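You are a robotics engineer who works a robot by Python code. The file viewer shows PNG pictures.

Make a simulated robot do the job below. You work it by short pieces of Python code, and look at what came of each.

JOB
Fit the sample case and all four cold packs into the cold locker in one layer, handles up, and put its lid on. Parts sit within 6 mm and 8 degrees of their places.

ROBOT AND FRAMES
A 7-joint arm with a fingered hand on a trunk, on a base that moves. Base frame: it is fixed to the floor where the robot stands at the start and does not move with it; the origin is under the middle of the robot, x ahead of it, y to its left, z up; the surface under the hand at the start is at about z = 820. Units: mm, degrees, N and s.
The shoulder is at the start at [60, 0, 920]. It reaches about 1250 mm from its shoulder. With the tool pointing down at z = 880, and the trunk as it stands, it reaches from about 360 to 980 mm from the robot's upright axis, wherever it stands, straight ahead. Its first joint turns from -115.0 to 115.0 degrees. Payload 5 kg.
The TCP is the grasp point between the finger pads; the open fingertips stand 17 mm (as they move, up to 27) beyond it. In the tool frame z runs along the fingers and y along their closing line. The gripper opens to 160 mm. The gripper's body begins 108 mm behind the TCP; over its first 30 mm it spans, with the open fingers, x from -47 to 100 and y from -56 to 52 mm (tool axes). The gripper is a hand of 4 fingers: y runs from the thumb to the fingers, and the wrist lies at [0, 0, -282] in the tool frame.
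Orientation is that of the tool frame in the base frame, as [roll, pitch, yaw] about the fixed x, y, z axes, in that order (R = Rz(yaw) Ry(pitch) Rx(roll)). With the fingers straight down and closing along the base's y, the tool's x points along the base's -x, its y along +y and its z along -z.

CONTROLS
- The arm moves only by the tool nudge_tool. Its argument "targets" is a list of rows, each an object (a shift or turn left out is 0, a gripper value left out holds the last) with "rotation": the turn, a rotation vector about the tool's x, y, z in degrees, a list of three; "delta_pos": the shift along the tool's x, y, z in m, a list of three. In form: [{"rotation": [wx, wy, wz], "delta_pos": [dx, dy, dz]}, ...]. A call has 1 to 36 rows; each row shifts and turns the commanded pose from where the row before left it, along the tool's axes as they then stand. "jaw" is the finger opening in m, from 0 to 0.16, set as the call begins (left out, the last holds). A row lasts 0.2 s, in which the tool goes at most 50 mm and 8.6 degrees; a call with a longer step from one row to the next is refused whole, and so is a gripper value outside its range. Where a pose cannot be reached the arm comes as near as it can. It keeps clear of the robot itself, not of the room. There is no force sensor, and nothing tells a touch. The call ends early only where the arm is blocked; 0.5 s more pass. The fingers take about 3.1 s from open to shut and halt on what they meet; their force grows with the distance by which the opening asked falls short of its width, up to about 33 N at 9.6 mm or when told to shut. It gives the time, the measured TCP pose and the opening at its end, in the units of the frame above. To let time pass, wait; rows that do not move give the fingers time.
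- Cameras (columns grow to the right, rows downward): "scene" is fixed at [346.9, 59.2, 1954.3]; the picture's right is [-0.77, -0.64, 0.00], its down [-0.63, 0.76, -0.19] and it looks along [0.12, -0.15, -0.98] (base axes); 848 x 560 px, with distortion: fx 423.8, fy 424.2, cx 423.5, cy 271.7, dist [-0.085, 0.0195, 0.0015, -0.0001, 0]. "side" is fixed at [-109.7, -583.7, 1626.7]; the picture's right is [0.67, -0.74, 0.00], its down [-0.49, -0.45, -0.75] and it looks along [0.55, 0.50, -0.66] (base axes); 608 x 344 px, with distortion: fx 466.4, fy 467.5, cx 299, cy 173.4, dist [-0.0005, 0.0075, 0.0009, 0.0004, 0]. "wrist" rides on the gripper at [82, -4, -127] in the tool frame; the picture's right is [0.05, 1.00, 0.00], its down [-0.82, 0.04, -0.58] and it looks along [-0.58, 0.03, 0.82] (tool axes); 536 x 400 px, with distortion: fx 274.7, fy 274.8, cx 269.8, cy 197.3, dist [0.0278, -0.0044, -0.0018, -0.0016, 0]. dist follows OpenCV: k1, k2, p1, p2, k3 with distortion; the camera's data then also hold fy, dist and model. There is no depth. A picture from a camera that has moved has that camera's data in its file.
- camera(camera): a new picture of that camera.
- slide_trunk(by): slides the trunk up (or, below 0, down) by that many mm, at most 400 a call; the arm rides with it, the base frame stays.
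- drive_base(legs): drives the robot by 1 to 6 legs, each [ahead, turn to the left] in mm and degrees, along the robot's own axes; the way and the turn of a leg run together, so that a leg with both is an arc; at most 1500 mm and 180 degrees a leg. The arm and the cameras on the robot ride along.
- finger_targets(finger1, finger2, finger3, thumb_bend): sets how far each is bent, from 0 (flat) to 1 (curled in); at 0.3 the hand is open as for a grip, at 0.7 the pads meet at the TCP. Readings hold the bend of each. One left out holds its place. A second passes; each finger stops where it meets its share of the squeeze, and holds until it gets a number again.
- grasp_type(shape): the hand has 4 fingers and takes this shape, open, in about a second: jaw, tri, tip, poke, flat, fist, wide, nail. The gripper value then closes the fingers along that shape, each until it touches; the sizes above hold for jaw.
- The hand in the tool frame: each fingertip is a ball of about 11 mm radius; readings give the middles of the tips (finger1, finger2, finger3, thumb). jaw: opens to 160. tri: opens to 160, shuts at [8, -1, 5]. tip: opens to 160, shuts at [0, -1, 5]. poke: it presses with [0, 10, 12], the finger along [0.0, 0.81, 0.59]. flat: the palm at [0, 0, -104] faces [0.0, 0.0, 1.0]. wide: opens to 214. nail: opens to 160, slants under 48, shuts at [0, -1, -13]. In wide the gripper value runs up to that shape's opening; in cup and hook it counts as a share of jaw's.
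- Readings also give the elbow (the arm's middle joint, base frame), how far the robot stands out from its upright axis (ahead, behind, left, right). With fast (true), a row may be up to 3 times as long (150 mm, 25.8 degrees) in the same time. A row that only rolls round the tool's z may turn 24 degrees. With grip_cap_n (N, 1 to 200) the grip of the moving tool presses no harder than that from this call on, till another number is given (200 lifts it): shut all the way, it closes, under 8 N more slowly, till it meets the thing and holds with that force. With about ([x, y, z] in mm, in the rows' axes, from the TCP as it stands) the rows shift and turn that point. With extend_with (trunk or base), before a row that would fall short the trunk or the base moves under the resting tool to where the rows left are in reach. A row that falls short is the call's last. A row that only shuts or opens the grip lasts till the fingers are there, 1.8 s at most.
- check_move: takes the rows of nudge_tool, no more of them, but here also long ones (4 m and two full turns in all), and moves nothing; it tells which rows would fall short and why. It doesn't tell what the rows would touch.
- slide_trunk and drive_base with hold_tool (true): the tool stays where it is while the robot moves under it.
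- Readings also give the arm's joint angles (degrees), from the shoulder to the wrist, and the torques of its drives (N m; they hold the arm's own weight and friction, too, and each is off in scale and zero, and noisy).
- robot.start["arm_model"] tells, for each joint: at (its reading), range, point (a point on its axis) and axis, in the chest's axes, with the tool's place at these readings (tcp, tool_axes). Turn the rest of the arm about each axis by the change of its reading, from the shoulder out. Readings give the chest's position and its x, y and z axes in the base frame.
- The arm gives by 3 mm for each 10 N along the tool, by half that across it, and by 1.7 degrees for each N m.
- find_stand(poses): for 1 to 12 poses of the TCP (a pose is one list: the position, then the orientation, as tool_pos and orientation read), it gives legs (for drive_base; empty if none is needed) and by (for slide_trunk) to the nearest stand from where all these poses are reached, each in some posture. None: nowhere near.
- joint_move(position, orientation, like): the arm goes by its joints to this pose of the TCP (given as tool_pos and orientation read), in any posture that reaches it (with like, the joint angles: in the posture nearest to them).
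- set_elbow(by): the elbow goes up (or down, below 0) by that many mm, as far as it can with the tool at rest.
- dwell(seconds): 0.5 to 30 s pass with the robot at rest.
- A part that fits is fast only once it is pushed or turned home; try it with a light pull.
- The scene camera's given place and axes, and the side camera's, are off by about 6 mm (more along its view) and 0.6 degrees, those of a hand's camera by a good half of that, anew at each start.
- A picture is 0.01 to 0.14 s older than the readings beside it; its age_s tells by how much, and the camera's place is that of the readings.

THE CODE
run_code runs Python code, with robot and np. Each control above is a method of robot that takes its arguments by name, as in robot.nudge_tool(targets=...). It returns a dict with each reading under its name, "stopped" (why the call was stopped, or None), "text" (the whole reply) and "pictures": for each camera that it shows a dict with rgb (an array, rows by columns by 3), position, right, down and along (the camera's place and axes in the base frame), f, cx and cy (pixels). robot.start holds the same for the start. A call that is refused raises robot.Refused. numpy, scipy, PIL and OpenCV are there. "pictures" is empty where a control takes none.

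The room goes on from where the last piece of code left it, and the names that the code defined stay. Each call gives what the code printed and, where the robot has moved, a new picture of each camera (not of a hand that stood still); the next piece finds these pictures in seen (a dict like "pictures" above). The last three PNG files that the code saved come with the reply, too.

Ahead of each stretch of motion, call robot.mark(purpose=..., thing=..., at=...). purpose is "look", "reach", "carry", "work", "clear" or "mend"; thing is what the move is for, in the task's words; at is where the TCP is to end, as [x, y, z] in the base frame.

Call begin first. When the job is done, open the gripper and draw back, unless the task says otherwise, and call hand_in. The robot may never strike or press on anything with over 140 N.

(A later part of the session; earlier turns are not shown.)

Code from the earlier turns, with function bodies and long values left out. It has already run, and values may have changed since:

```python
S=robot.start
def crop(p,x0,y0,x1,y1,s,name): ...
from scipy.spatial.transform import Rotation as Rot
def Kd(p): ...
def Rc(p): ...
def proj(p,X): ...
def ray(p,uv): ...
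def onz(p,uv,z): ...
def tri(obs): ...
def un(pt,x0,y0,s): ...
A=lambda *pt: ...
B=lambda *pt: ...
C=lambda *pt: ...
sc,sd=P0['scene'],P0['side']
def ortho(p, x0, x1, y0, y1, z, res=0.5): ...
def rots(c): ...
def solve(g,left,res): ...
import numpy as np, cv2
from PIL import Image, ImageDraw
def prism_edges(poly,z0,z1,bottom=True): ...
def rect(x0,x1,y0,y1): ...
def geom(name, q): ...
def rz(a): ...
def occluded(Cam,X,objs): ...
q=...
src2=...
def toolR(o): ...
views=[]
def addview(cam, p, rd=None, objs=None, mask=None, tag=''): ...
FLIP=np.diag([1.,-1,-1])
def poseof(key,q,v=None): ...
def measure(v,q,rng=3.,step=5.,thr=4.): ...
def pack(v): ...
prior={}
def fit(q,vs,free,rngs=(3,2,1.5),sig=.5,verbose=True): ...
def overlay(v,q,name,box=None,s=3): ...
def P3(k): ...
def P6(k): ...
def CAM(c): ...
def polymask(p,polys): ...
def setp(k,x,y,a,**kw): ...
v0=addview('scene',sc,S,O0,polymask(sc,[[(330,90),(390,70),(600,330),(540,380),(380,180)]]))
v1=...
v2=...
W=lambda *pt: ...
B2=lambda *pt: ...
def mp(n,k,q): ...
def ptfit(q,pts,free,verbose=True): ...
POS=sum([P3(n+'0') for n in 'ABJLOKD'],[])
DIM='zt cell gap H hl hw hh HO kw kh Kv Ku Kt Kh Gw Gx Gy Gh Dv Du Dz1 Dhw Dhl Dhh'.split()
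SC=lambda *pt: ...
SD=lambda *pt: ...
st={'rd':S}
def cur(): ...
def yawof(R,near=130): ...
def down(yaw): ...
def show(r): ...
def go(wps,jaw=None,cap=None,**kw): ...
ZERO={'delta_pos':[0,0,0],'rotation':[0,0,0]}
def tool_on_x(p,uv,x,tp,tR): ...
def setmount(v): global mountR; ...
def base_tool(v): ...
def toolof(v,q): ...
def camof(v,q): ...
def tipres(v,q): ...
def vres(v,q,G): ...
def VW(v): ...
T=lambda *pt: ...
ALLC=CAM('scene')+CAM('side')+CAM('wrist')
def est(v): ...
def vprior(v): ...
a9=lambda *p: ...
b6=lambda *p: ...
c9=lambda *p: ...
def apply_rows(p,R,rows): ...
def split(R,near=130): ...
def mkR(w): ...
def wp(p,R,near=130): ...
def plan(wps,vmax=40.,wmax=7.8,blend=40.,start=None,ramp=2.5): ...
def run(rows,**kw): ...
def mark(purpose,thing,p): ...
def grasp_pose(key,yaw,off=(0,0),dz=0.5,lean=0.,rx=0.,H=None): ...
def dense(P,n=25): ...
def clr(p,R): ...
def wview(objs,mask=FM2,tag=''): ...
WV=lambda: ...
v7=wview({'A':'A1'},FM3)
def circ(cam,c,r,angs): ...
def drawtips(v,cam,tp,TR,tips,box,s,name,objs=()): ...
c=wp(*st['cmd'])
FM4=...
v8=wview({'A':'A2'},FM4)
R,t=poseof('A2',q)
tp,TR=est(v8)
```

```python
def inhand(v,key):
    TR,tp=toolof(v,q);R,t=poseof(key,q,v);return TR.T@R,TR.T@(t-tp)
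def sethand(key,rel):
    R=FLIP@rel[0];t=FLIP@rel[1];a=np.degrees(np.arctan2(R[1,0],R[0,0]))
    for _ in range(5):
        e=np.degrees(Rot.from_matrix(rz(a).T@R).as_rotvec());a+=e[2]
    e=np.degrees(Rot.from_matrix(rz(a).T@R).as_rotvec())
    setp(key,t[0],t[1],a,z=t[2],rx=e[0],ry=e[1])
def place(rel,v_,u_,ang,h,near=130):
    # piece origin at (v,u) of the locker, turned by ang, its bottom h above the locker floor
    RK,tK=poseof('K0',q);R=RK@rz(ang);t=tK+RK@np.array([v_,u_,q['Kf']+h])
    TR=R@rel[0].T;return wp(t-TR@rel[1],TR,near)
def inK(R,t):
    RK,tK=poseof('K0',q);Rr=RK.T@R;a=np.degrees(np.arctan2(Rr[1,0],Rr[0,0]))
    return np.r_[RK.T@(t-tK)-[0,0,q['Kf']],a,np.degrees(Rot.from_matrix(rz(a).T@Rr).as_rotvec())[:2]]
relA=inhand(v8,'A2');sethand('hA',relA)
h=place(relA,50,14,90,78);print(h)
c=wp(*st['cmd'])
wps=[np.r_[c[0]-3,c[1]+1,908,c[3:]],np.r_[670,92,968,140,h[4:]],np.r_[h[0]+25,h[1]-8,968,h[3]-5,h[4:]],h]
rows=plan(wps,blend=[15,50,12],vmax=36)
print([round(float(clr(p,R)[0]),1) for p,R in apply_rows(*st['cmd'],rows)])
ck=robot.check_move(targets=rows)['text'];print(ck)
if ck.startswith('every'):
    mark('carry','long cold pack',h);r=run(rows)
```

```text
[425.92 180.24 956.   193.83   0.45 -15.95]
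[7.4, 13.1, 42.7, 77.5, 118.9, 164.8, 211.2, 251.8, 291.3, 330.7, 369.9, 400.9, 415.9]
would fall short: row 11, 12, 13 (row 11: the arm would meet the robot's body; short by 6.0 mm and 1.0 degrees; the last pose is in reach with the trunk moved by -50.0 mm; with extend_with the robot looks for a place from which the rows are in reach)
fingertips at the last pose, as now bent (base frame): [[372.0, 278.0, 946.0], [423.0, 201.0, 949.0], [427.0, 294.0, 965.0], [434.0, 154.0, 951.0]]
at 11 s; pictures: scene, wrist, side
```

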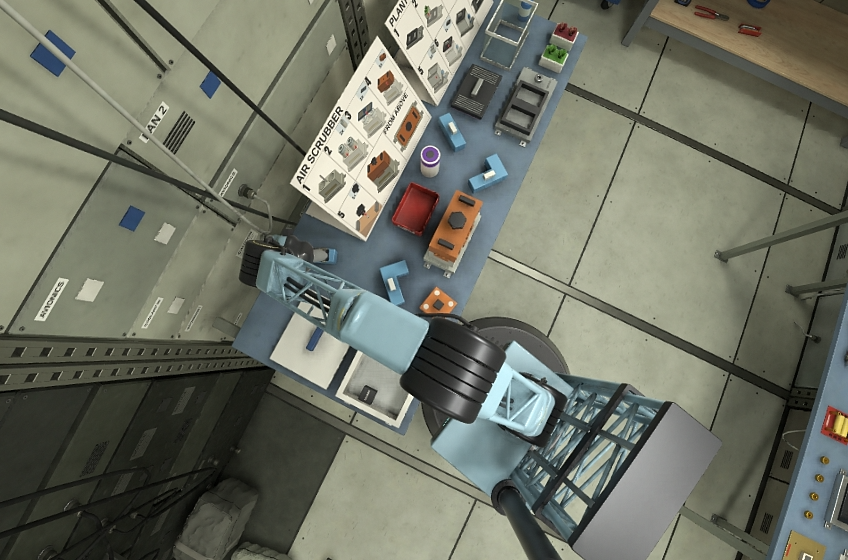

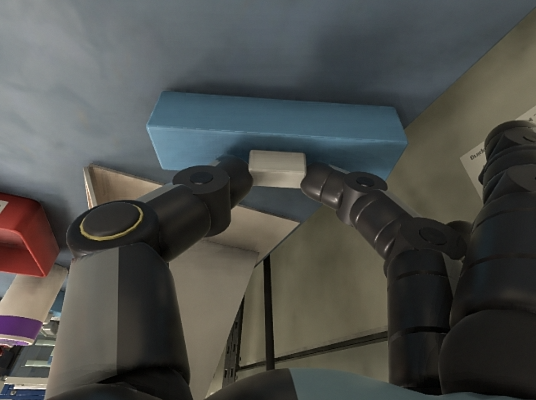

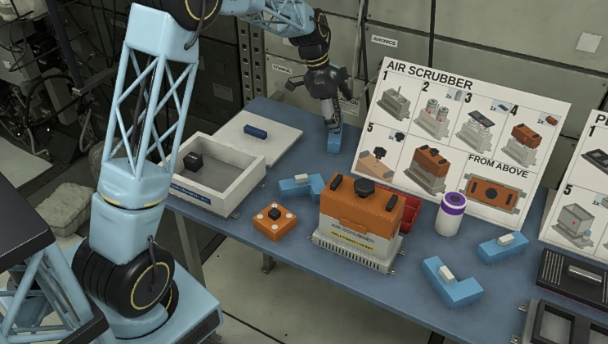

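```python
def tw(v_,u_,z,yaw,rx=0,ry=0):
    RK,tK=poseof('K0',q);p=tK+RK@np.array([v_,u_,0]);return np.array([p[0],p[1],z,yaw,rx,ry])
tests={'A':h,'J':tw(-54,36,958,193.5),'Jpush':tw(-54,36,880,193.5,-20),'B':tw(18,-72,958,103.5),'L':tw(-18,-36,958,13.5),'O':tw(0,18,958,103.5)}
def pose6(w): return [float(a) for a in np.r_[w[:3],Rot.from_matrix(mkR(w)).as_euler('xyz',degrees=True)]]
print(robot.find_stand(poses=[pose6(w) for w in tests.values()])['text'])
for dz in (0,60,120,180):
    for k,w in tests.items():
        res=[]
        for dd in (0,-78):
            w2=w.copy();w2[2]+=dz+dd
            if k=='Jpush' and dd: continue
            t=robot.check_move(targets=plan([np.r_[620,100,w2[2],130,0,0],w2],vmax=60,wmax=15))['text'].split('\n')[0]
            res.append(t[:170])
        print(dz,k,res)
```

```text
legs: [[-75.0, 0.0]]
by: 0.0
0 A ["would fall short: row 8, 9 (row 8: the arm would meet the robot's body; short by 11.0 mm and 4.0 degrees; the last pose is in reach with the trunk moved by -50.0 mm; with", 'every row is in reach']
0 J ["would fall short: row 8, 9, 10 (row 8: the arm would meet the robot's body; short by 9.0 mm and 2.0 degrees; another posture of the arm reaches the last pose; with extend", "would fall short: row 9 (row 9: the arm would meet the robot's body; short by 22.0 mm and 5.0 degrees; another posture of the arm reaches the last pose; with extend_with "]
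0 Jpush ["would fall short: row 8, 9 (row 8: the arm would meet the robot's body; short by 11.0 mm and 3.0 degrees; another posture of the arm reaches the last pose; with extend_wi"]
0 B ['every row is in reach', 'every row is in reach']
0 L ["would fall short: row 11, 12 (row 11: the arm would meet the robot's body; short by 26.0 mm and 12.0 degrees; another posture of the arm reaches the last pose; with exten", 'every row is in reach']
0 O ['every row is in reach', 'every row is in reach']
60 A ["would fall short: row 9, 10 (row 9: the arm would meet the robot's body; short by 32.0 mm and 10.0 degrees; another posture of the arm reaches the last pose; with extend_", "would fall short: row 8, 9 (row 8: the arm would meet the robot's body; short by 4.0 mm and 1.0 degrees; another posture of the arm reaches the last pose; with extend_wit"]
60 J ["would fall short: row 8, 9, 10 (row 8: the arm would meet the robot's body; short by 19.0 mm and 4.0 degrees; another posture of the arm reaches the last pose; with exten", "would fall short: row 9, 10 (row 9: the arm would meet the robot's body; short by 43.0 mm and 8.0 degrees; another posture of the arm reaches the last pose; with extend_w"]
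60 Jpush ["would fall short: row 8, 9, 10 (row 8: the arm would meet the robot's body; short by 27.0 mm and 6.0 degrees; another posture of the arm reaches the last pose; with exten"]
60 B ["would fall short: row 9 (row 9: the arm would meet the robot's body; short by 22.0 mm and 3.0 degrees; the last pose is in reach with the trunk moved by -50.0 mm; with ex", 'every row is in reach']
60 L ["would fall short: row 11, 12, 13 (row 11: the arm would meet the robot's body; short by 27.0 mm and 12.0 degrees; another posture of the arm reaches the last pose; with e", "would fall short: row 11, 12 (row 11: the arm would meet the robot's body; short by 18.0 mm and 8.0 degrees; another posture of the arm reaches the last pose; with extend"]
60 O ["would fall short: row 9, 10 (row 9: the arm would meet the robot's body; short by 20.0 mm and 2.0 degrees; another posture of the arm reaches the last pose; with extend_w", 'every row is in reach']
120 A ["would fall short: row 8, 9, 10 (row 8: the arm would meet the robot's body; short by 5.0 mm and 2.0 degrees; another posture of the arm reaches the last pose; with extend", "would fall short: row 8, 9 (row 8: the arm would meet the robot's body; short by 26.0 mm and 8.0 degrees; another posture of the arm reaches the last pose; with extend_wi"]
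120 J ["would fall short: row 9, 10, 11 (row 9: the arm would meet the robot's body; short by 47.0 mm and 10.0 degrees; another posture of the arm reaches the last pose; with ext", "would fall short: row 8, 9, 10 (row 8: the arm would meet the robot's body; short by 26.0 mm and 6.0 degrees; another posture of the arm reaches the last pose; with exten"]
120 Jpush ["would fall short: row 8, 9, 10 (row 8: the arm would meet the robot's body; short by 57.0 mm and 12.0 degrees; another posture of the arm reaches the last pose; with exte"]
120 B ["would fall short: row 8, 9 (row 8: the arm would meet the robot's body; short by 12.0 mm and 2.0 degrees; another posture of the arm reaches the last pose; with extend_wi", "would fall short: row 8 (row 8: the arm would meet the robot's body; short by 17.0 mm and 2.0 degrees; the last pose is in reach with the trunk moved by -50.0 mm; with ex"]
120 L ["would fall short: row 12, 13, 14 (row 12: the arm would meet the robot's body; short by 30.0 mm and 14.0 degrees; another posture of the arm reaches the last pose; with e", "would fall short: row 11, 12, 13 (row 11: the arm would meet the robot's body; short by 21.0 mm and 10.0 degrees; another posture of the arm reaches the last pose; with e"]
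120 O ["would fall short: row 9, 10 (row 9: the arm would meet the robot's body; short by 33.0 mm and 4.0 degrees; another posture of the arm reaches the last pose; with extend_w", "would fall short: row 8, 9 (row 8: the arm would meet the robot's body; short by 12.0 mm and 1.0 degrees; another posture of the arm reaches the last pose; with extend_wi"]
180 A ["would fall short: row 9, 10, 11 (row 9: the arm would meet the robot's body; short by 11.0 mm and 3.0 degrees; another posture of the arm reaches the last pose; with exte", "would fall short: row 8, 9, 10 (row 8: the arm would meet the robot's body; short by 4.0 mm and 1.0 degrees; another posture of the arm reaches the last pose; with extend"]
180 J ["would fall short: row 10, 11, 12 (row 10: the arm would meet the robot's body; short by 52.0 mm and 11.0 degrees; another posture of the arm reaches the last pose; with e", "would fall short: row 9, 10, 11 (row 9: the arm would meet the robot's body; short by 46.0 mm and 10.0 degrees; another posture of the arm reaches the last pose; with ext"]
180 Jpush ["would fall short: row 8, 9, 10, 11 (row 8: the arm would meet the robot's body; short by 20.0 mm and 5.0 degrees; another posture of the arm reaches the last pose; with e"]
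180 B ["would fall short: row 9, 10 (row 9: the arm would meet the robot's body; short by 14.0 mm and 2.0 degrees; another posture of the arm reaches the last pose; with extend_w", "would fall short: row 8, 9 (row 8: the arm would meet the robot's body; short by 12.0 mm and 1.0 degrees; another posture of the arm reaches the last pose; with extend_wi"]
180 L ["would fall short: row 11, 12, 13, 14 (row 11: the arm would meet the robot's body; short by 9.0 mm and 5.0 degrees; another posture of the arm reaches the last pose; with", "would fall short: row 11, 12, 13 (row 11: the arm would meet the robot's body; short by 34.0 mm and 15.0 degrees; another posture of the arm reaches the last pose; with e"]
180 O ["would fall short: row 10, 11 (row 10: the arm would meet the robot's body; short by 23.0 mm and 2.0 degrees; another posture of the arm reaches the last pose; with extend", "would fall short: row 9, 10 (row 9: the arm would meet the robot's body; short by 29.0 mm and 3.0 degrees; another posture of the arm reaches the last pose; with extend_w"]
at 11 s; pictures: scene, wrist, side
```

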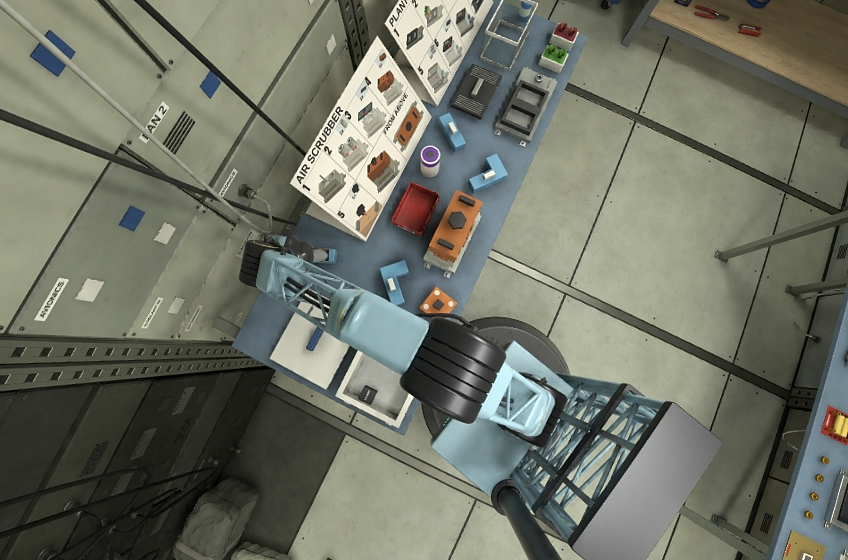

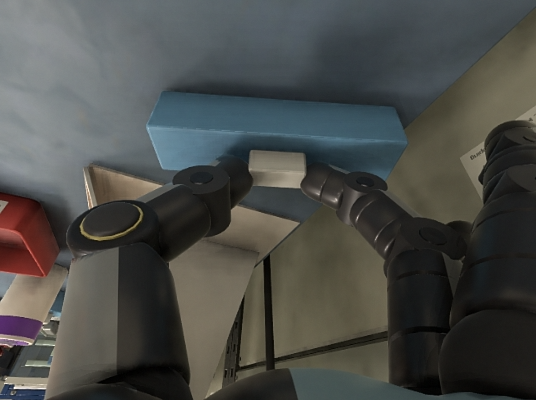

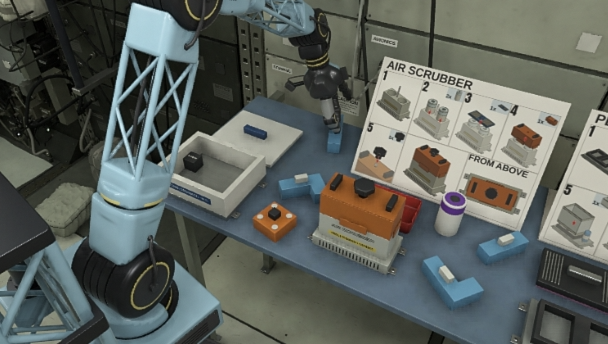

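```python
c0=camof(v0,q)
for z in (700,820,950): print(z,onz(c0,[(780,555),(800,460),(820,380),(840,310)],z)[:,:2].round(0).tolist())
print('floor',onz(c0,[(720,255),(680,510),(760,550),(790,290)],0)[:,:2].round(0).tolist())
print('back box',onz(c0,[(678,402),(722,441),(580,545)],1100)[:,:2].round(0).tolist())
crop(seen['scene'],540,220,848,560,3,'a.png')
tests.update({'Bpick':np.array([670,-475,930,65,0,0.]),'Lpick':np.array([503,-426,930,65,0,0.]),'Opick':np.array([387,-60,930,91,0,0.])})
for dx in (110,):
    for k,w in tests.items():
        w2=w.copy();w2[0]+=dx;w3=w2.copy();w3[2]=875
        t=robot.check_move(targets=plan([np.r_[670,100,w2[2],130,0,0],w2,w3],vmax=60,wmax=15,blend=1))['text'].split('\n')[0]
        print(dx,k,t[:200])
```

```text
700 [[-827.0, -138.0], [-737.0, -398.0], [-669.0, -640.0], [-615.0, -875.0]]
820 [[-715.0, -119.0], [-633.0, -354.0], [-571.0, -573.0], [-523.0, -785.0]]
950 [[-593.0, -99.0], [-521.0, -307.0], [-466.0, -501.0], [-423.0, -688.0]]
floor [[-507.0, -1223.0], [-997.0, -121.0], [-1396.0, -208.0], [-890.0, -1310.0]]
back box [[-119.0, -186.0], [-236.0, -181.0], [-119.0, 151.0]]
110 A every row is in reach
110 J every row is in reach
110 Jpush every row is in reach
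110 B every row is in reach
110 L every row is in reach
110 O every row is in reach
110 Bpick every row is in reach
110 Lpick every row is in reach
110 Opick every row is in reach
at 11 s; pictures: scene, wrist, side, a.png
```

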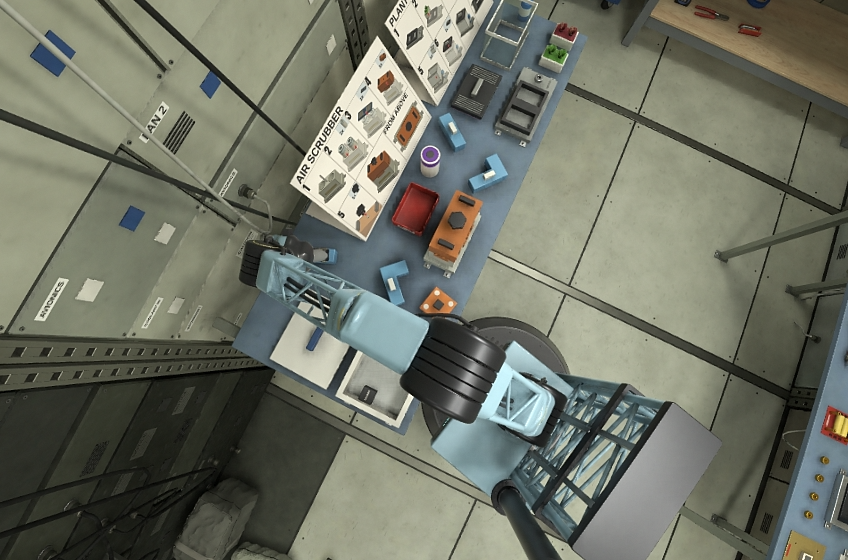

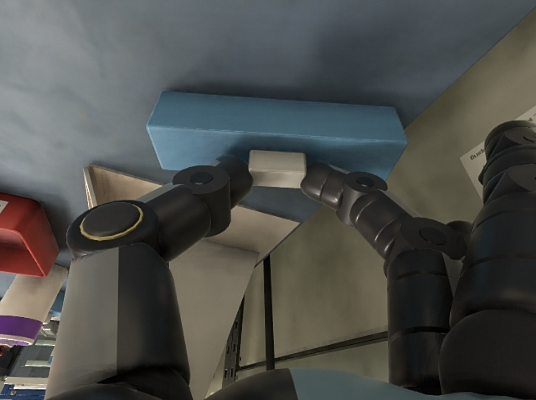

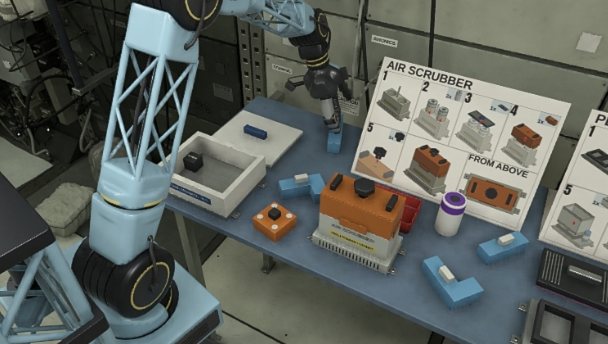

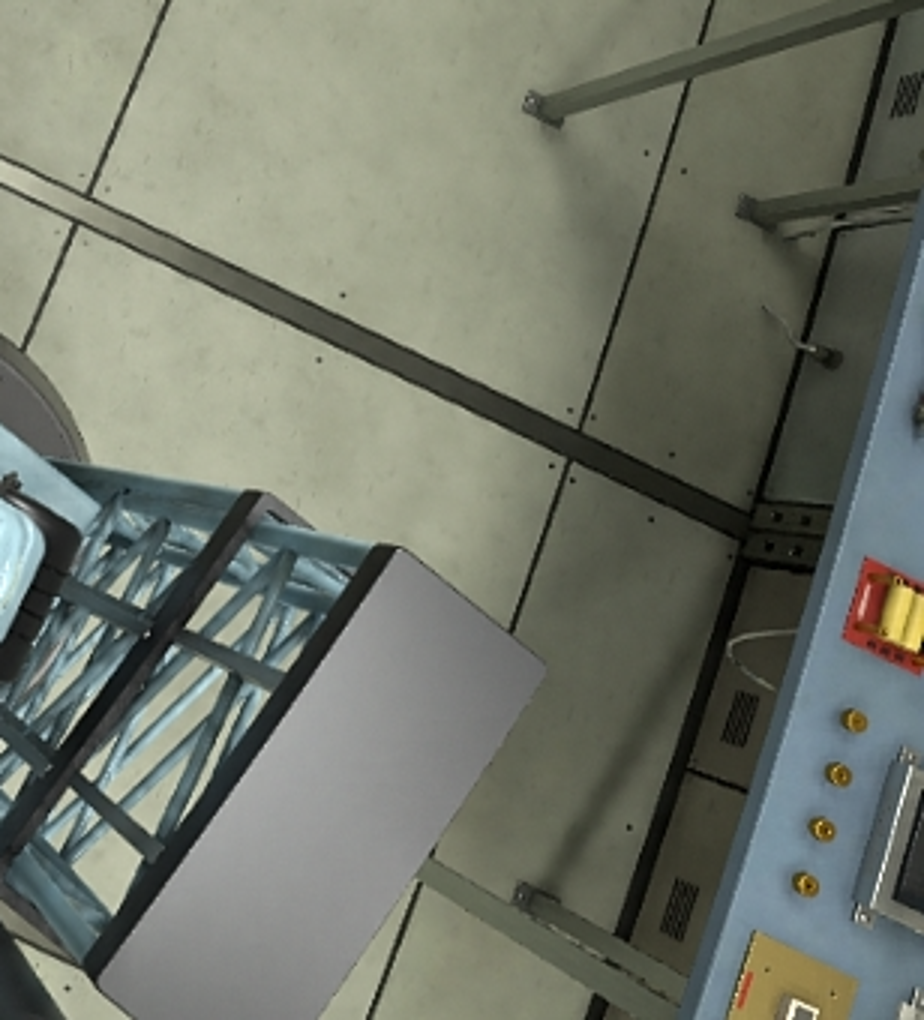

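```python
c=wp(*st['cmd'])
wps=[np.r_[c[0]-3,c[1]+1,905,c[3:]],np.r_[690,84,945,138,c[4:]]]
rows=plan(wps,blend=15,vmax=28,wmax=5)
print([round(float(clr(p,R)[0]),1) for p,R in apply_rows(*st['cmd'],rows)])
mark('carry','long cold pack',h);r=run(rows)
```

```text
[7.6, 8.8, 25.4, 49.0, 68.5, 78.4]
t 13.3 stopped None pos [692.1, 79.4, 944.3] ori [-180.0, 17.9, 138.0] open 29.5 
 tips [[30.6, 94.2, 4.2], [-0.3, 22.2, 5.4], [-30.2, 95.7, 4.8], [-0.1, -26.2, 3.0]] 
 j [-10.4, 13.8, 4.0, 105.4, -20.1, 52.5, -22.7] tq [-0.97, -23.45, -0.01, -16.05, -0.62, -0.29, 0.13] chest [-0.1, 0.7, 923.6]
 cmd [690.  84. 945. 138.  -0. -18.] err [ 2.1 -4.6 -0.7] [0.07 0.07 0.  ]
at 13 s; pictures: scene, wrist, side
```

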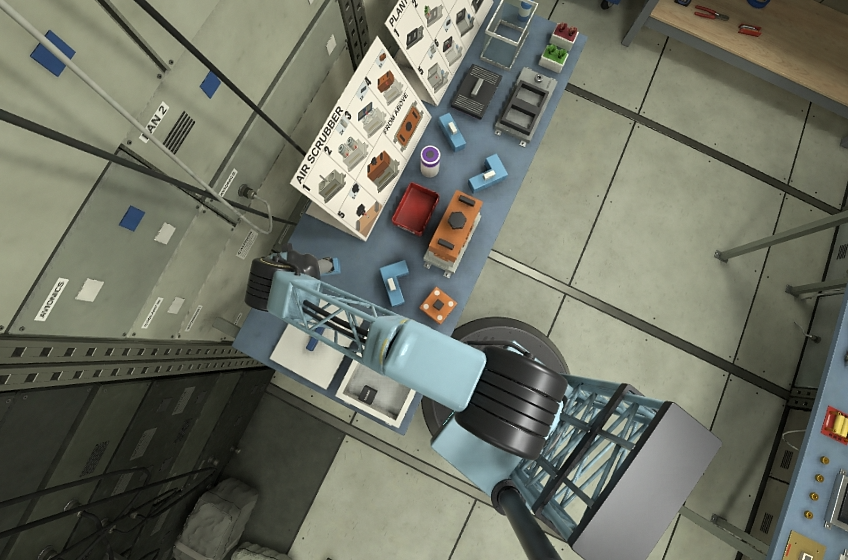

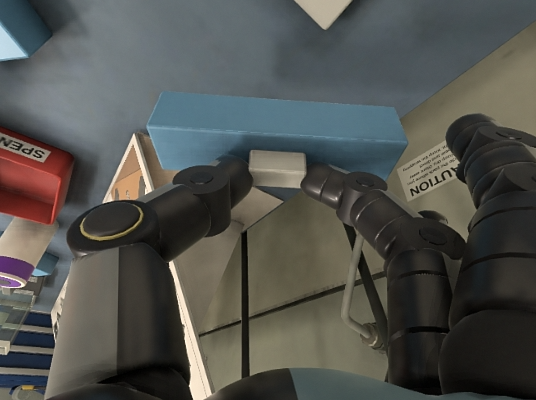

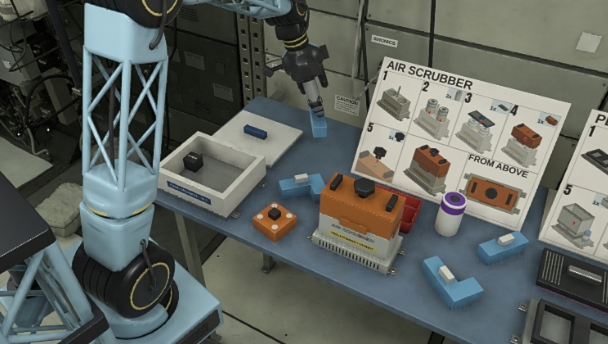

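```python
h=place(relA,50,14,90,84)
h1=h.copy();h1[0]+=110
c=wp(*st['cmd'])
mark('carry','long cold pack',h)
r=go([h1],jaw=0.022,vmax=32)
print(r['bend'])
```

```text
9 rows
t 15.6 stopped None pos [536.6, 180.1, 960.3] ori [-179.4, 16.2, -166.3] open 28.7 
 tips [[30.6, 94.2, 4.2], [-0.3, 22.2, 5.4], [-30.4, 94.7, 5.1], [-0.1, -26.2, 3.0]] 
 j [-10.1, -3.7, 11.6, 123.7, -2.8, 43.9, -80.1] tq [-1.23, -13.98, -0.65, -16.35, -0.15, -0.57, 0.11] chest [0.1, 0.7, 923.6]
 cmd [535.92 180.24 962.   193.83   0.45 -15.95] err [ 0.68 -0.14 -1.7 ] [-0.07 -0.27 -0.23]
[0.28, 0.65, 0.26, 0.62]
at 16 s; pictures: scene, wrist, side
```

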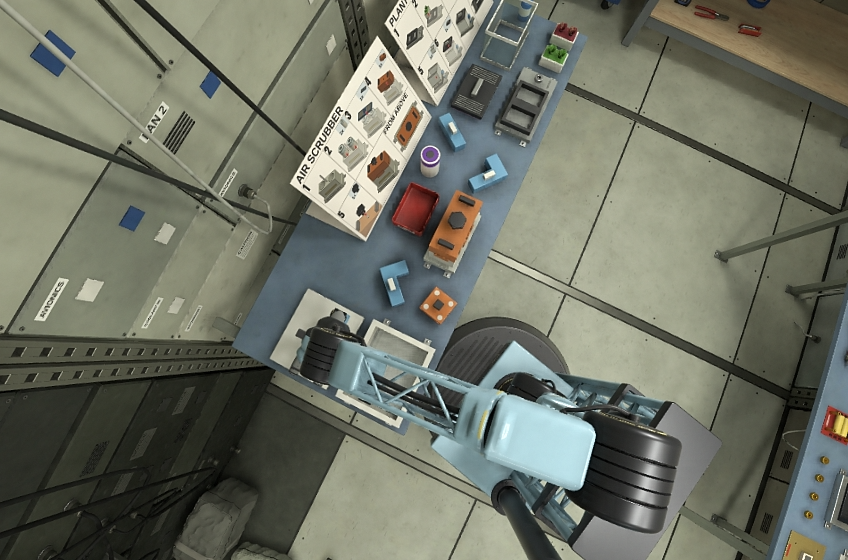

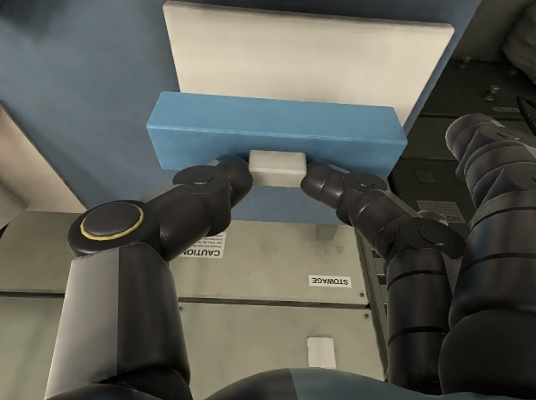

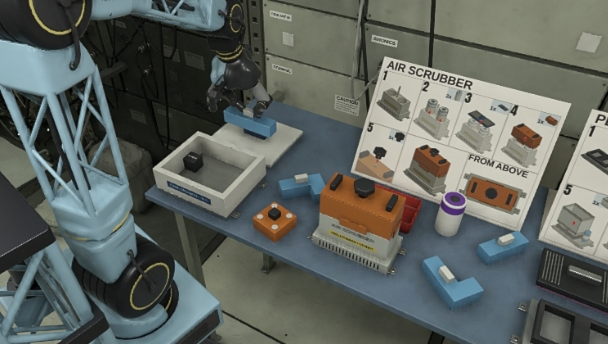

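```python
rd_before=st['rd'];cmd_before=st['cmd']
mark('carry','long cold pack',h)
r=robot.drive_base(legs=[[-110,0]]);st['rd']=r;show(r);print(r['text'])
```

```text
t 16.9 stopped None pos [429.4, 181.0, 959.8] ori [-179.4, 16.2, -166.3] open 28.7 
 tips [[30.6, 94.2, 4.2], [-0.3, 22.2, 5.4], [-30.4, 94.7, 5.1], [-0.1, -26.2, 3.0]] 
 j [-10.1, -3.6, 11.6, 123.6, -2.8, 44.0, -80.1] tq [-0.61, -13.17, -0.65, -16.02, -0.09, -0.71, 0.11] chest [-108.2, -0.9, 923.5]
time: 16.9
tool_pos: [429.4, 181.0, 959.8]
orientation: [-179.4, 16.2, -166.3]
opening: 28.7
shape: tip
bend: [0.28, 0.65, 0.26, 0.62]
fingertips: [[30.6, 94.2, 4.2], [-0.3, 22.2, 5.4], [-30.4, 94.7, 5.1], [-0.1, -26.2, 3.0]]
joint angles: [-10.1, -3.6, 11.6, 123.6, -2.8, 44.0, -80.1]
joint torques: [-0.61, -13.17, -0.65, -16.02, -0.09, -0.71, 0.11]
elbow: [-40.5, 12.0, 1423.0]
trunk travel left (down, up): [-275.0, 715.0]
robot x, y, heading: [-109.7, -2.6, 0.2]
stands out: [562.0, 310.0, 350.0, 350.0]
chest position: [-108.2, -0.9, 923.5]
chest axes: [[1.0, 0.0025, 0.0001], [-0.0025, 1.0, -0.0001], [-0.0001, 0.0001, 1.0]]
at 17 s; pictures: scene, wrist, side
```

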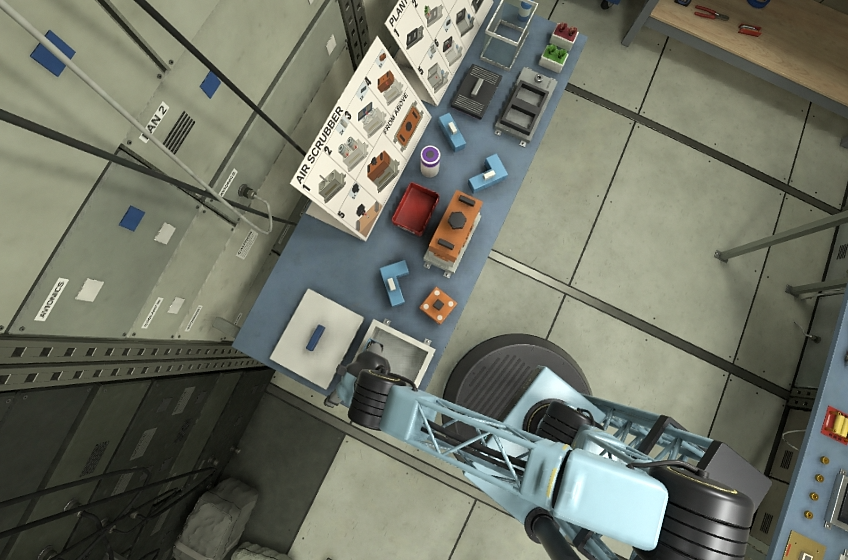

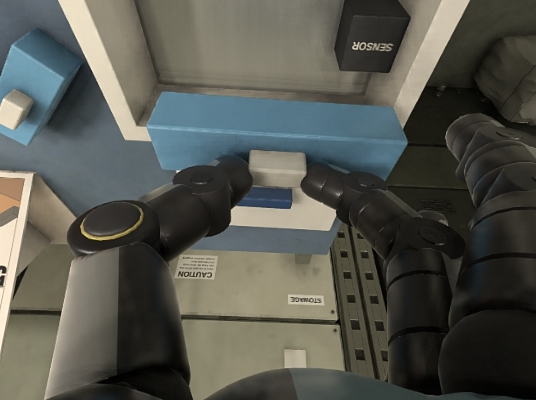

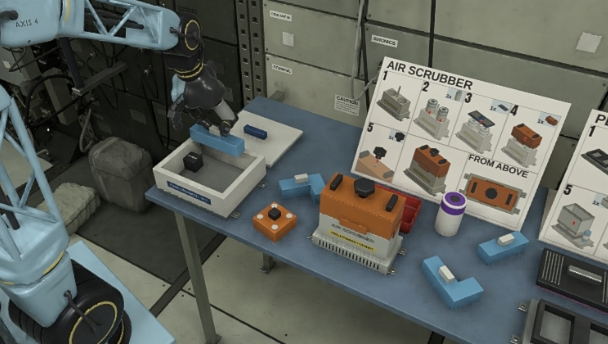

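```python
FM5=[[(0,400),(50,260),(62,235),(80,205),(135,198),(168,178),(175,163),(215,153),(240,153),(256,175),(250,200),(232,228),(175,265),(205,400)],[(298,180),(312,160),(340,160),(392,175),(455,220),(440,135),(455,110),(536,110),(536,400),(380,400),(383,265),(335,215)],[(180,400),(260,362),(400,375),(400,400)]]
st['cmd']=(cmd_before[0]+np.array([-107.8,0.2,0]),rz(0.14)@cmd_before[1])
v9=wview({'A':'hA','K':'K0','J':'J0','D':'D0'},FM5)
v10=addview('side',seen['side'],st['rd'],{'A':'hA','K':'K0','J':'J0','D':'D0','O':'O0','B':'B0','L':'L0'},polymask(sd,[[(168,70),(215,60),(240,125),(215,135),(168,130)],[(318,200),(335,168),(408,190),(400,270),(310,240)]]));v10['link']=v9
fit(q,[v9],P6('hA'),rngs=(2,1.5))
overlay(v9,q,'a.png',(0,0,536,240),3)
crop(seen['wrist'],40,0,480,200,4,'b.png')
```

```text
views [(9, 'wrist', 325, 0.34)]
hA_x=13.95(0.2), hA_y=0.83(0.1), hA_a=-90.95(0.1), hA_z=-49.50(0.1), hA_rx=15.86(0.4), hA_ry=0.01(0.2)
at 17 s; pictures: a.png, b.png
```

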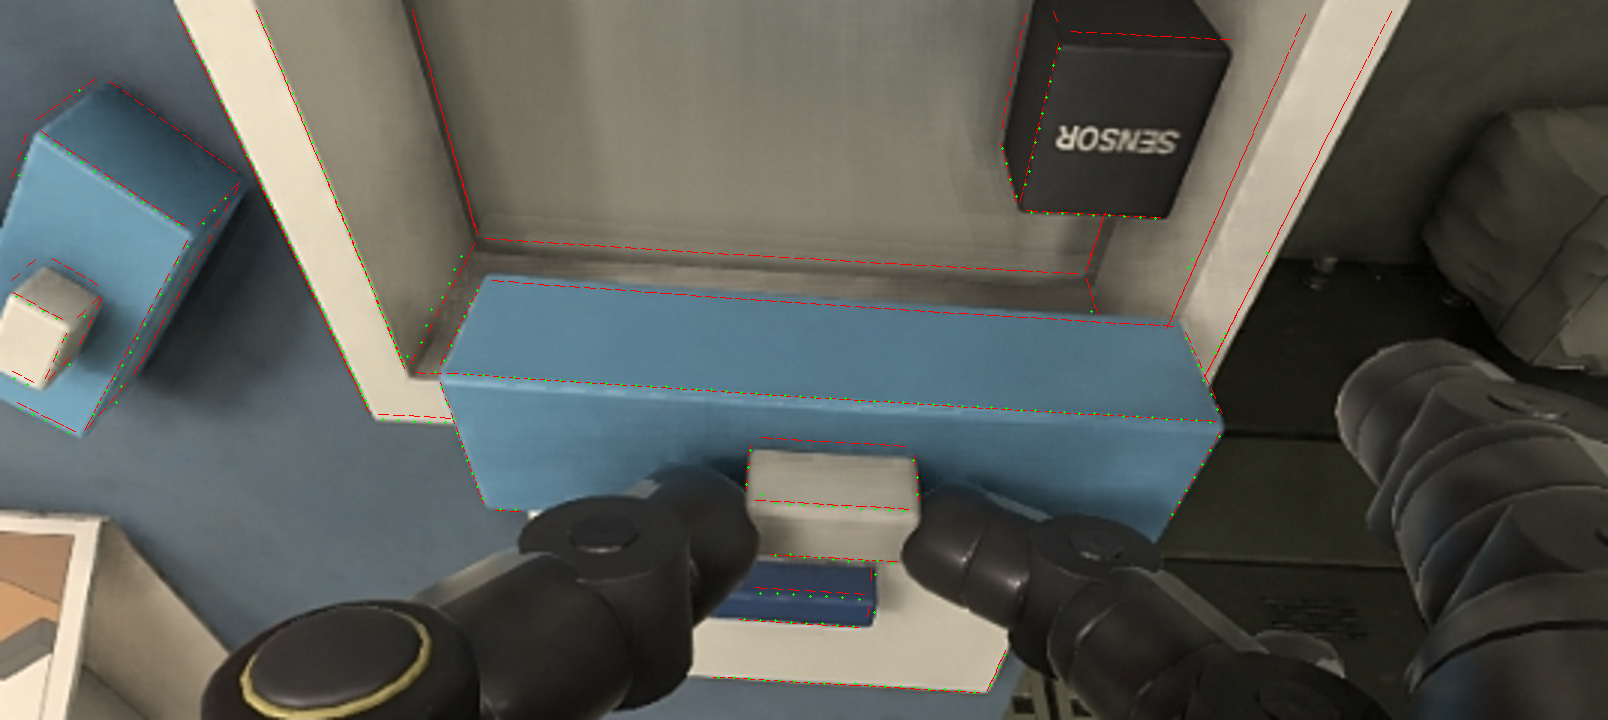

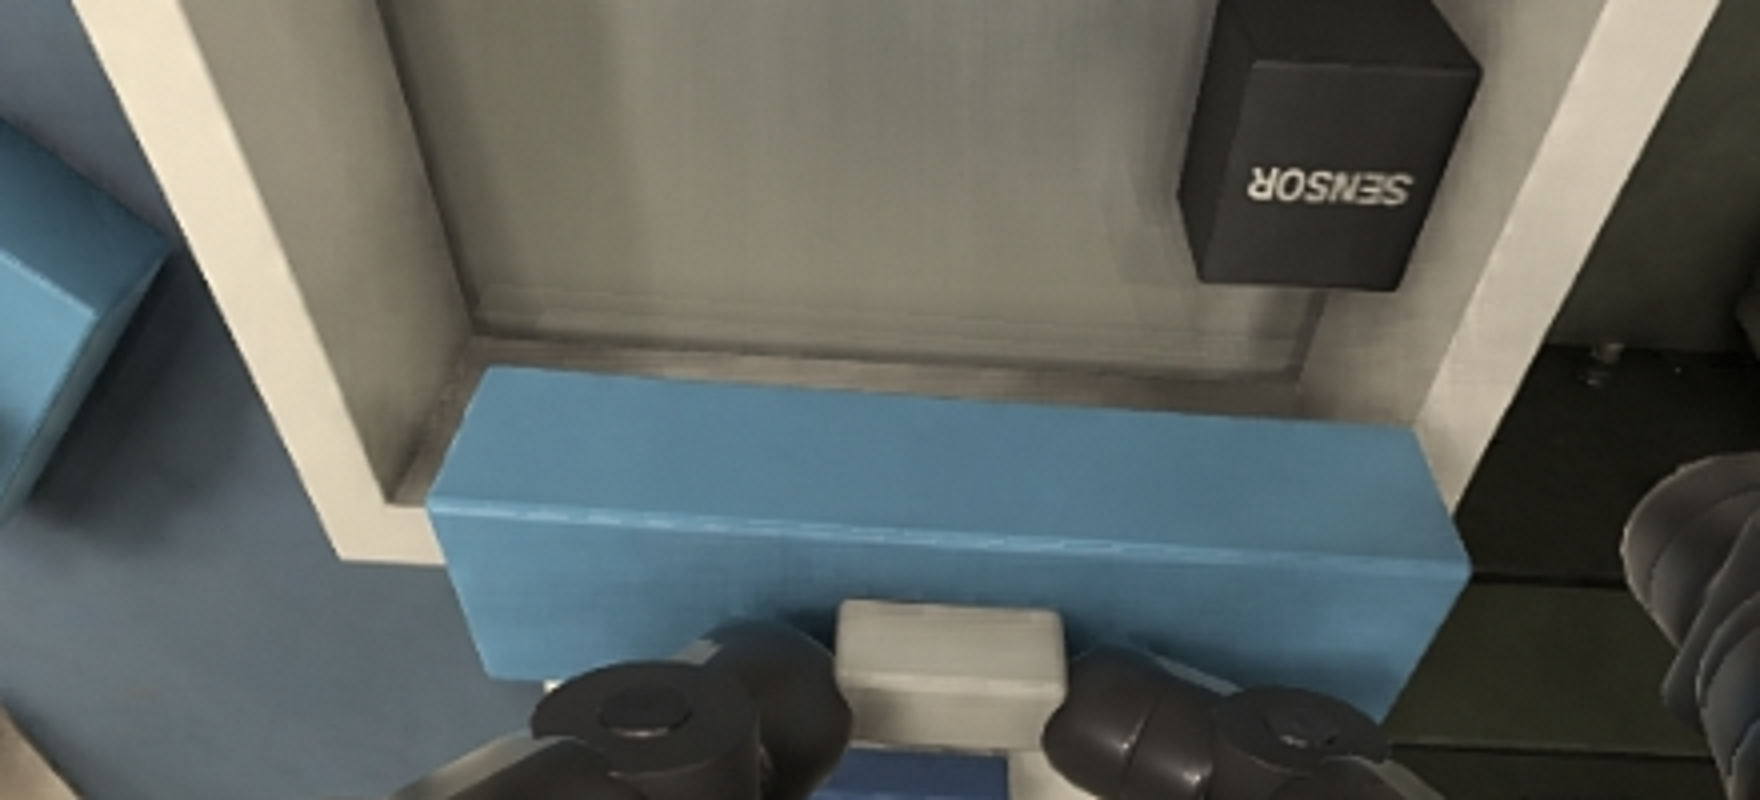

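```python
X4=lambda *pt: un(pt,40,0,4)
cam=camof(v9,q);RK,tK=poseof('K0',q)
toK=lambda uv,z:(onz(cam,[X4(*u) for u in uv],z)-tK)@RK
zr=q['zt']+q['Kh']
print('rim',toK([(390,501),(341,559),(178,0),(74,0),(1605,0),(1416,425),(1717,0),(1457,510)],zr))
for zf in (823,827,831): print('floor',zf,toK([(471,333),(377,0),(1300,384),(1325,295),(1177,195)],zf))
for zg in (862,866,870): print('sensor',zg,toK([(1200,281),(1393,290),(1481,72),(1252,64)],zg))
exec(src2[src2.index('def measure'):src2.index('def pack')].replace("if ty[0]=='b' : continue","if ty[0]=='b' and not (ty in v.get('use',()) or (ty=='b' and v['objs'][n][0]=='h')): continue"))
v9['use']=('bi','bg')
q['Ku']=184.5;q['K0_x']+=RK[0,1]*2;q['K0_y']+=RK[1,1]*2;q['Kt']=13;q['Kv']=147.5;q['Gy']=72;q['Gw']=34
prior['H']=(31,2)
for v in (v7,v8): v['skip']=('A',)
fit(q,[v9],P3('K0')+['Ku','Kt','Gx','Gy','Gw']+P6('hA'),rngs=(4,2))
VS=[v for v in views if v not in (v7,v8)]
fit(q,VS,POS+P3('A1')+P6('hA')+ALLC+DIM+['Kf','rf','rt']+sum([VW(v) for v in VS if v['cam']=='wrist'],[]),rngs=(2,1.5))
overlay(v9,q,'a.png',(0,0,536,240),3);overlay(v10,q,'b.png',(140,100,320,230),8)
print('pack in locker',inK(*poseof('hA',q,v9)),est(v9)[0],st['cmd'][0])
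```

```text
rim [[  73.38  -89.17   70.34]
 [  88.08 -103.43   70.34]
 [  -4.02  -90.06   70.34]
 [  -3.05 -103.59   70.34]
 [ -14.12   92.2    70.34]
 [  45.69   92.64   70.34]
 [ -14.65  106.     70.34]
 [  62.25  106.79   70.34]]
floor 823 [[ 78.42 -94.54   2.07]
 [ 15.45 -93.66   2.07]
 [ 78.86  96.12   2.07]
 [ 58.02  94.88   2.07]
 [ 39.43  58.35   2.07]]
floor 827 [[ 76.11 -92.8    6.07]
 [ 14.2  -91.93   6.07]
 [ 76.54  94.64   6.07]
 [ 56.05  93.42   6.07]
 [ 37.78  57.51   6.07]]
floor 831 [[ 73.8  -91.06  10.07]
 [ 12.96 -90.21  10.07]
 [ 74.22  93.16  10.07]
 [ 54.09  91.96  10.07]
 [ 36.13  56.67  10.07]]
sensor 862 [[37.52 57.58 41.07]
 [37.35 92.42 41.07]
 [ 3.33 92.83 41.07]
 [ 3.85 57.32 41.07]]
sensor 866 [[35.58 56.59 45.07]
 [35.42 90.72 45.07]
 [ 2.08 91.12 45.07]
 [ 2.59 56.33 45.07]]
sensor 870 [[33.65 55.59 49.07]
 [33.48 89.02 49.07]
 [ 0.84 89.41 49.07]
 [ 1.33 55.34 49.07]]
views [(9, 'wrist', 547, 0.17)]
K0_x=381.25(0.1), K0_y=155.01(0.0), K0_a=13.57(0.1), Ku=182.43(0.1), Kt=13.86(0.1), Gx=18.96(0.1), Gy=73.20(0.1), Gw=34.27(0.1), hA_x=15.84(0.1), hA_y=0.80(0.1), hA_a=-90.95(0.1), hA_z=-48.85(0.2), hA_rx=18.36(0.1), hA_ry=0.05(0.2)
Traceback (most recent call last):
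  File "code33", line 15, in <module>
    VS=[v for v in views if v not in (v7,v8)]
                            ^^^^^^^^^^^^^^^^
ValueError: The truth value of an array with more than one element is ambiguous. Use a.any() or a.all()
at 17 s; pictures: none, as the robot has not moved
```

```python
VS=[v for v in views if v['id'] not in (v7['id'],v8['id'])]
q['Kf']=10
fit(q,VS,POS+P3('A1')+P6('hA')+ALLC+DIM+['Kf','rf','rt']+sum([VW(v) for v in VS if v['cam']=='wrist'],[]),rngs=(2,1.5))
overlay(v9,q,'a.png',(0,0,536,240),3);overlay(v10,q,'b.png',(140,100,320,230),8)
print('pack in locker',inK(*poseof('hA',q,v9)),est(v9)[0],st['cmd'][0])
```

```text
views [(0, 'scene', 192, 0.06), (1, 'side', 241, 0.12), (2, 'wrist', 123, 0.09), (3, 'wrist', 88, 0.16), (4, 'scene', 156, 0.05), (5, 'wrist', 114, 0.23), (6, 'wrist', 134, 0.31), (9, 'wrist', 543, 0.13), (10, 'side', 229, 0.13)]
A0_x=699.85(0.7), A0_y=-1.57(0.6), A0_a=34.89(0.2), B0_x=669.03(1.1), B0_y=-474.03(1.1), B0_a=-25.03(0.2), J0_x=514.63(0.7), J0_y=-24.20(0.6), J0_a=148.35(0.2), L0_x=502.77(1.0), L0_y=-425.55(1.0), L0_a=64.71(0.3), O0_x=386.83(0.9), O0_y=-59.57(0.8), O0_a=0.94(0.8), K0_x=381.50(0.9), K0_y=155.11(0.7), K0_a=13.45(0.1), D0_x=579.51(1.1), D0_y=207.07(0.7), D0_a=12.26(0.2), A1_x=743.97(0.8), A1_y=52.44(0.8), A1_a=34.72(0.2), hA_x=15.04(0.6), hA_y=0.94(0.5), hA_a=-91.03(0.2), hA_z=-51.04(1.2), hA_rx=16.03(0.3), hA_ry=-0.03(0.2), scene_t0=1.53(2.8), scene_t1=-0.78(2.6), scene_t2=2.36(2.2), scene_r0=-0.37(0.1), scene_r1=0.31(0.1), scene_r2=0.31(0.1), side_t0=-1.09(2.3), side_t1=-1.99(1.6), side_t2=0.02(2.4), side_r0=-0.24(0.1), side_r1=0.10(0.1), side_r2=-0.49(0.1), wrist_t0=-3.56(0.5), wrist_t1=1.58(0.5), wrist_t2=2.30(1.3), wrist_r0=0.16(0.1), wrist_r1=-0.56(0.1), wrist_r2=0.13(0.1), zt=819.44(1.1), cell=35.88(0.1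), gap=1.73(0.1), H=32.29(0.3), hl=30.90(0.1), hw=13.89(0.1), hh=17.03(0.1), HO=31.79(0.9), kw=21.08(0.6), kh=17.70(0.9), Kv=145.17(0.4), Ku=181.23(0.4), Kt=13.76(0.1), Kh=72.79(0.5), Gw=34.40(0.2), Gx=17.68(0.3), Gy=72.00(0.2), Gh=48.80(0.7), Dv=171.75(0.8), Du=208.17(0.7), Dz1=16.65(0.6), Dhw=18.72(0.4), Dhl=68.55(0.8), Dhh=20.55(0.4), Kf=14.01(0.5), rf=10.91(0.4), rt=12.98(0.4)
pack in locker [52.03 12.46 73.43 89.2  -0.21  0.12] [429.05 180.68 960.08] [428.12 180.44 962.  ]
at 17 s; pictures: a.png, b.png
```

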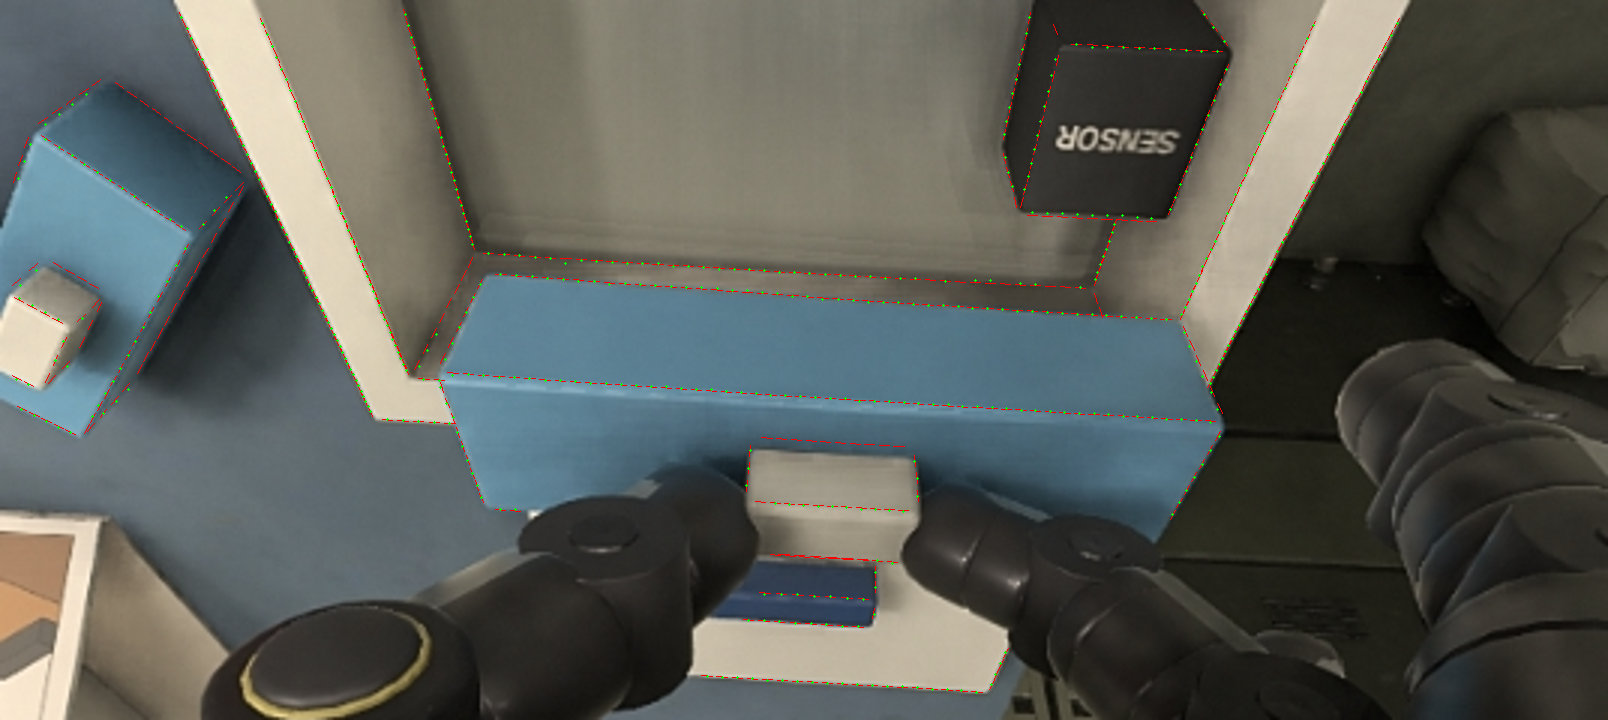

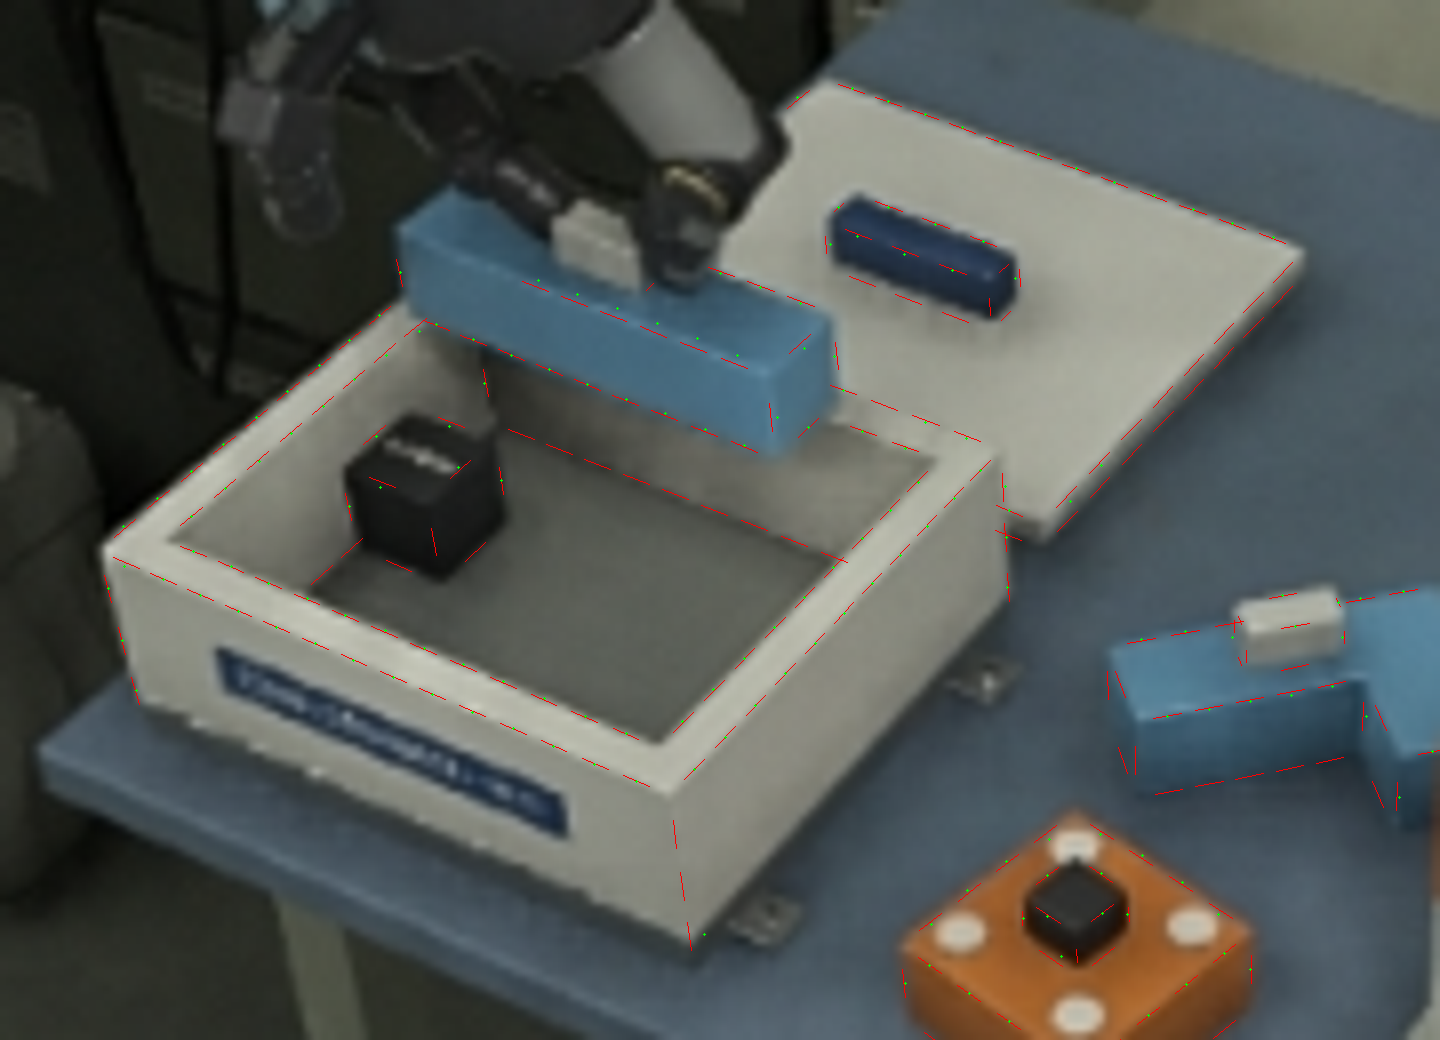

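```python
relA=inhand(v9,'hA')
t1=place(relA,52.3,15.5,90,40);print(t1)
bias=est(v9)[0]-st['cmd'][0];print(bias)
t1[:2]-=bias[:2]*0.5
c=wp(*st['cmd'])
mark('carry','long cold pack',place(relA,54,18,90,0))
r=go([np.r_[t1[:2],c[2]-8,t1[3:]],t1],vmax=12,blend=5)
r=robot.finger_targets(finger1=0.0,finger3=0.0);st['rd']=r;show(r);print(r['bend'],cur()[0]-st['cmd'][0])
```

```text
[428.8  183.64 926.66 194.48   0.31 -16.03]
[ 0.93  0.25 -1.92]
5 rows
t 18.3 stopped None pos [428.1, 184.4, 928.8] ori [-179.4, 16.1, -165.8] open 28.7 
 tips [[30.6, 94.2, 4.2], [-0.3, 22.2, 5.4], [-30.4, 94.7, 5.1], [-0.1, -26.2, 3.0]] 
 j [-10.4, -1.6, 12.0, 126.1, -3.8, 39.6, -79.1] tq [-0.66, -15.06, -0.77, -15.42, -0.01, -0.57, 0.08] chest [-107.9, 0.1, 924.0]
 cmd [428.34 183.51 926.66 194.48   0.31 -16.03] err [-0.24  0.89  2.14] [-0.24 -0.14 -0.4 ]
t 19.2 stopped None pos [427.7, 184.3, 929.1] ori [-179.4, 16.1, -165.8] open 139.7 
 tips [[29.6, 124.0, -14.3], [-0.3, 22.2, 5.4], [-29.7, 123.8, -14.4], [-0.1, -26.2, 3.0]] 
 j [-10.4, -1.7, 12.0, 126.1, -3.7, 39.7, -79.1] tq [-1.09, -13.45, -0.44, -15.86, 0.07, -0.62, 0.08] chest [-108.1, 0.1, 924.0]
[0.02, 0.65, 0.02, 0.62] [-0.64  0.79  2.44]
at 19 s; pictures: scene, wrist, side
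```

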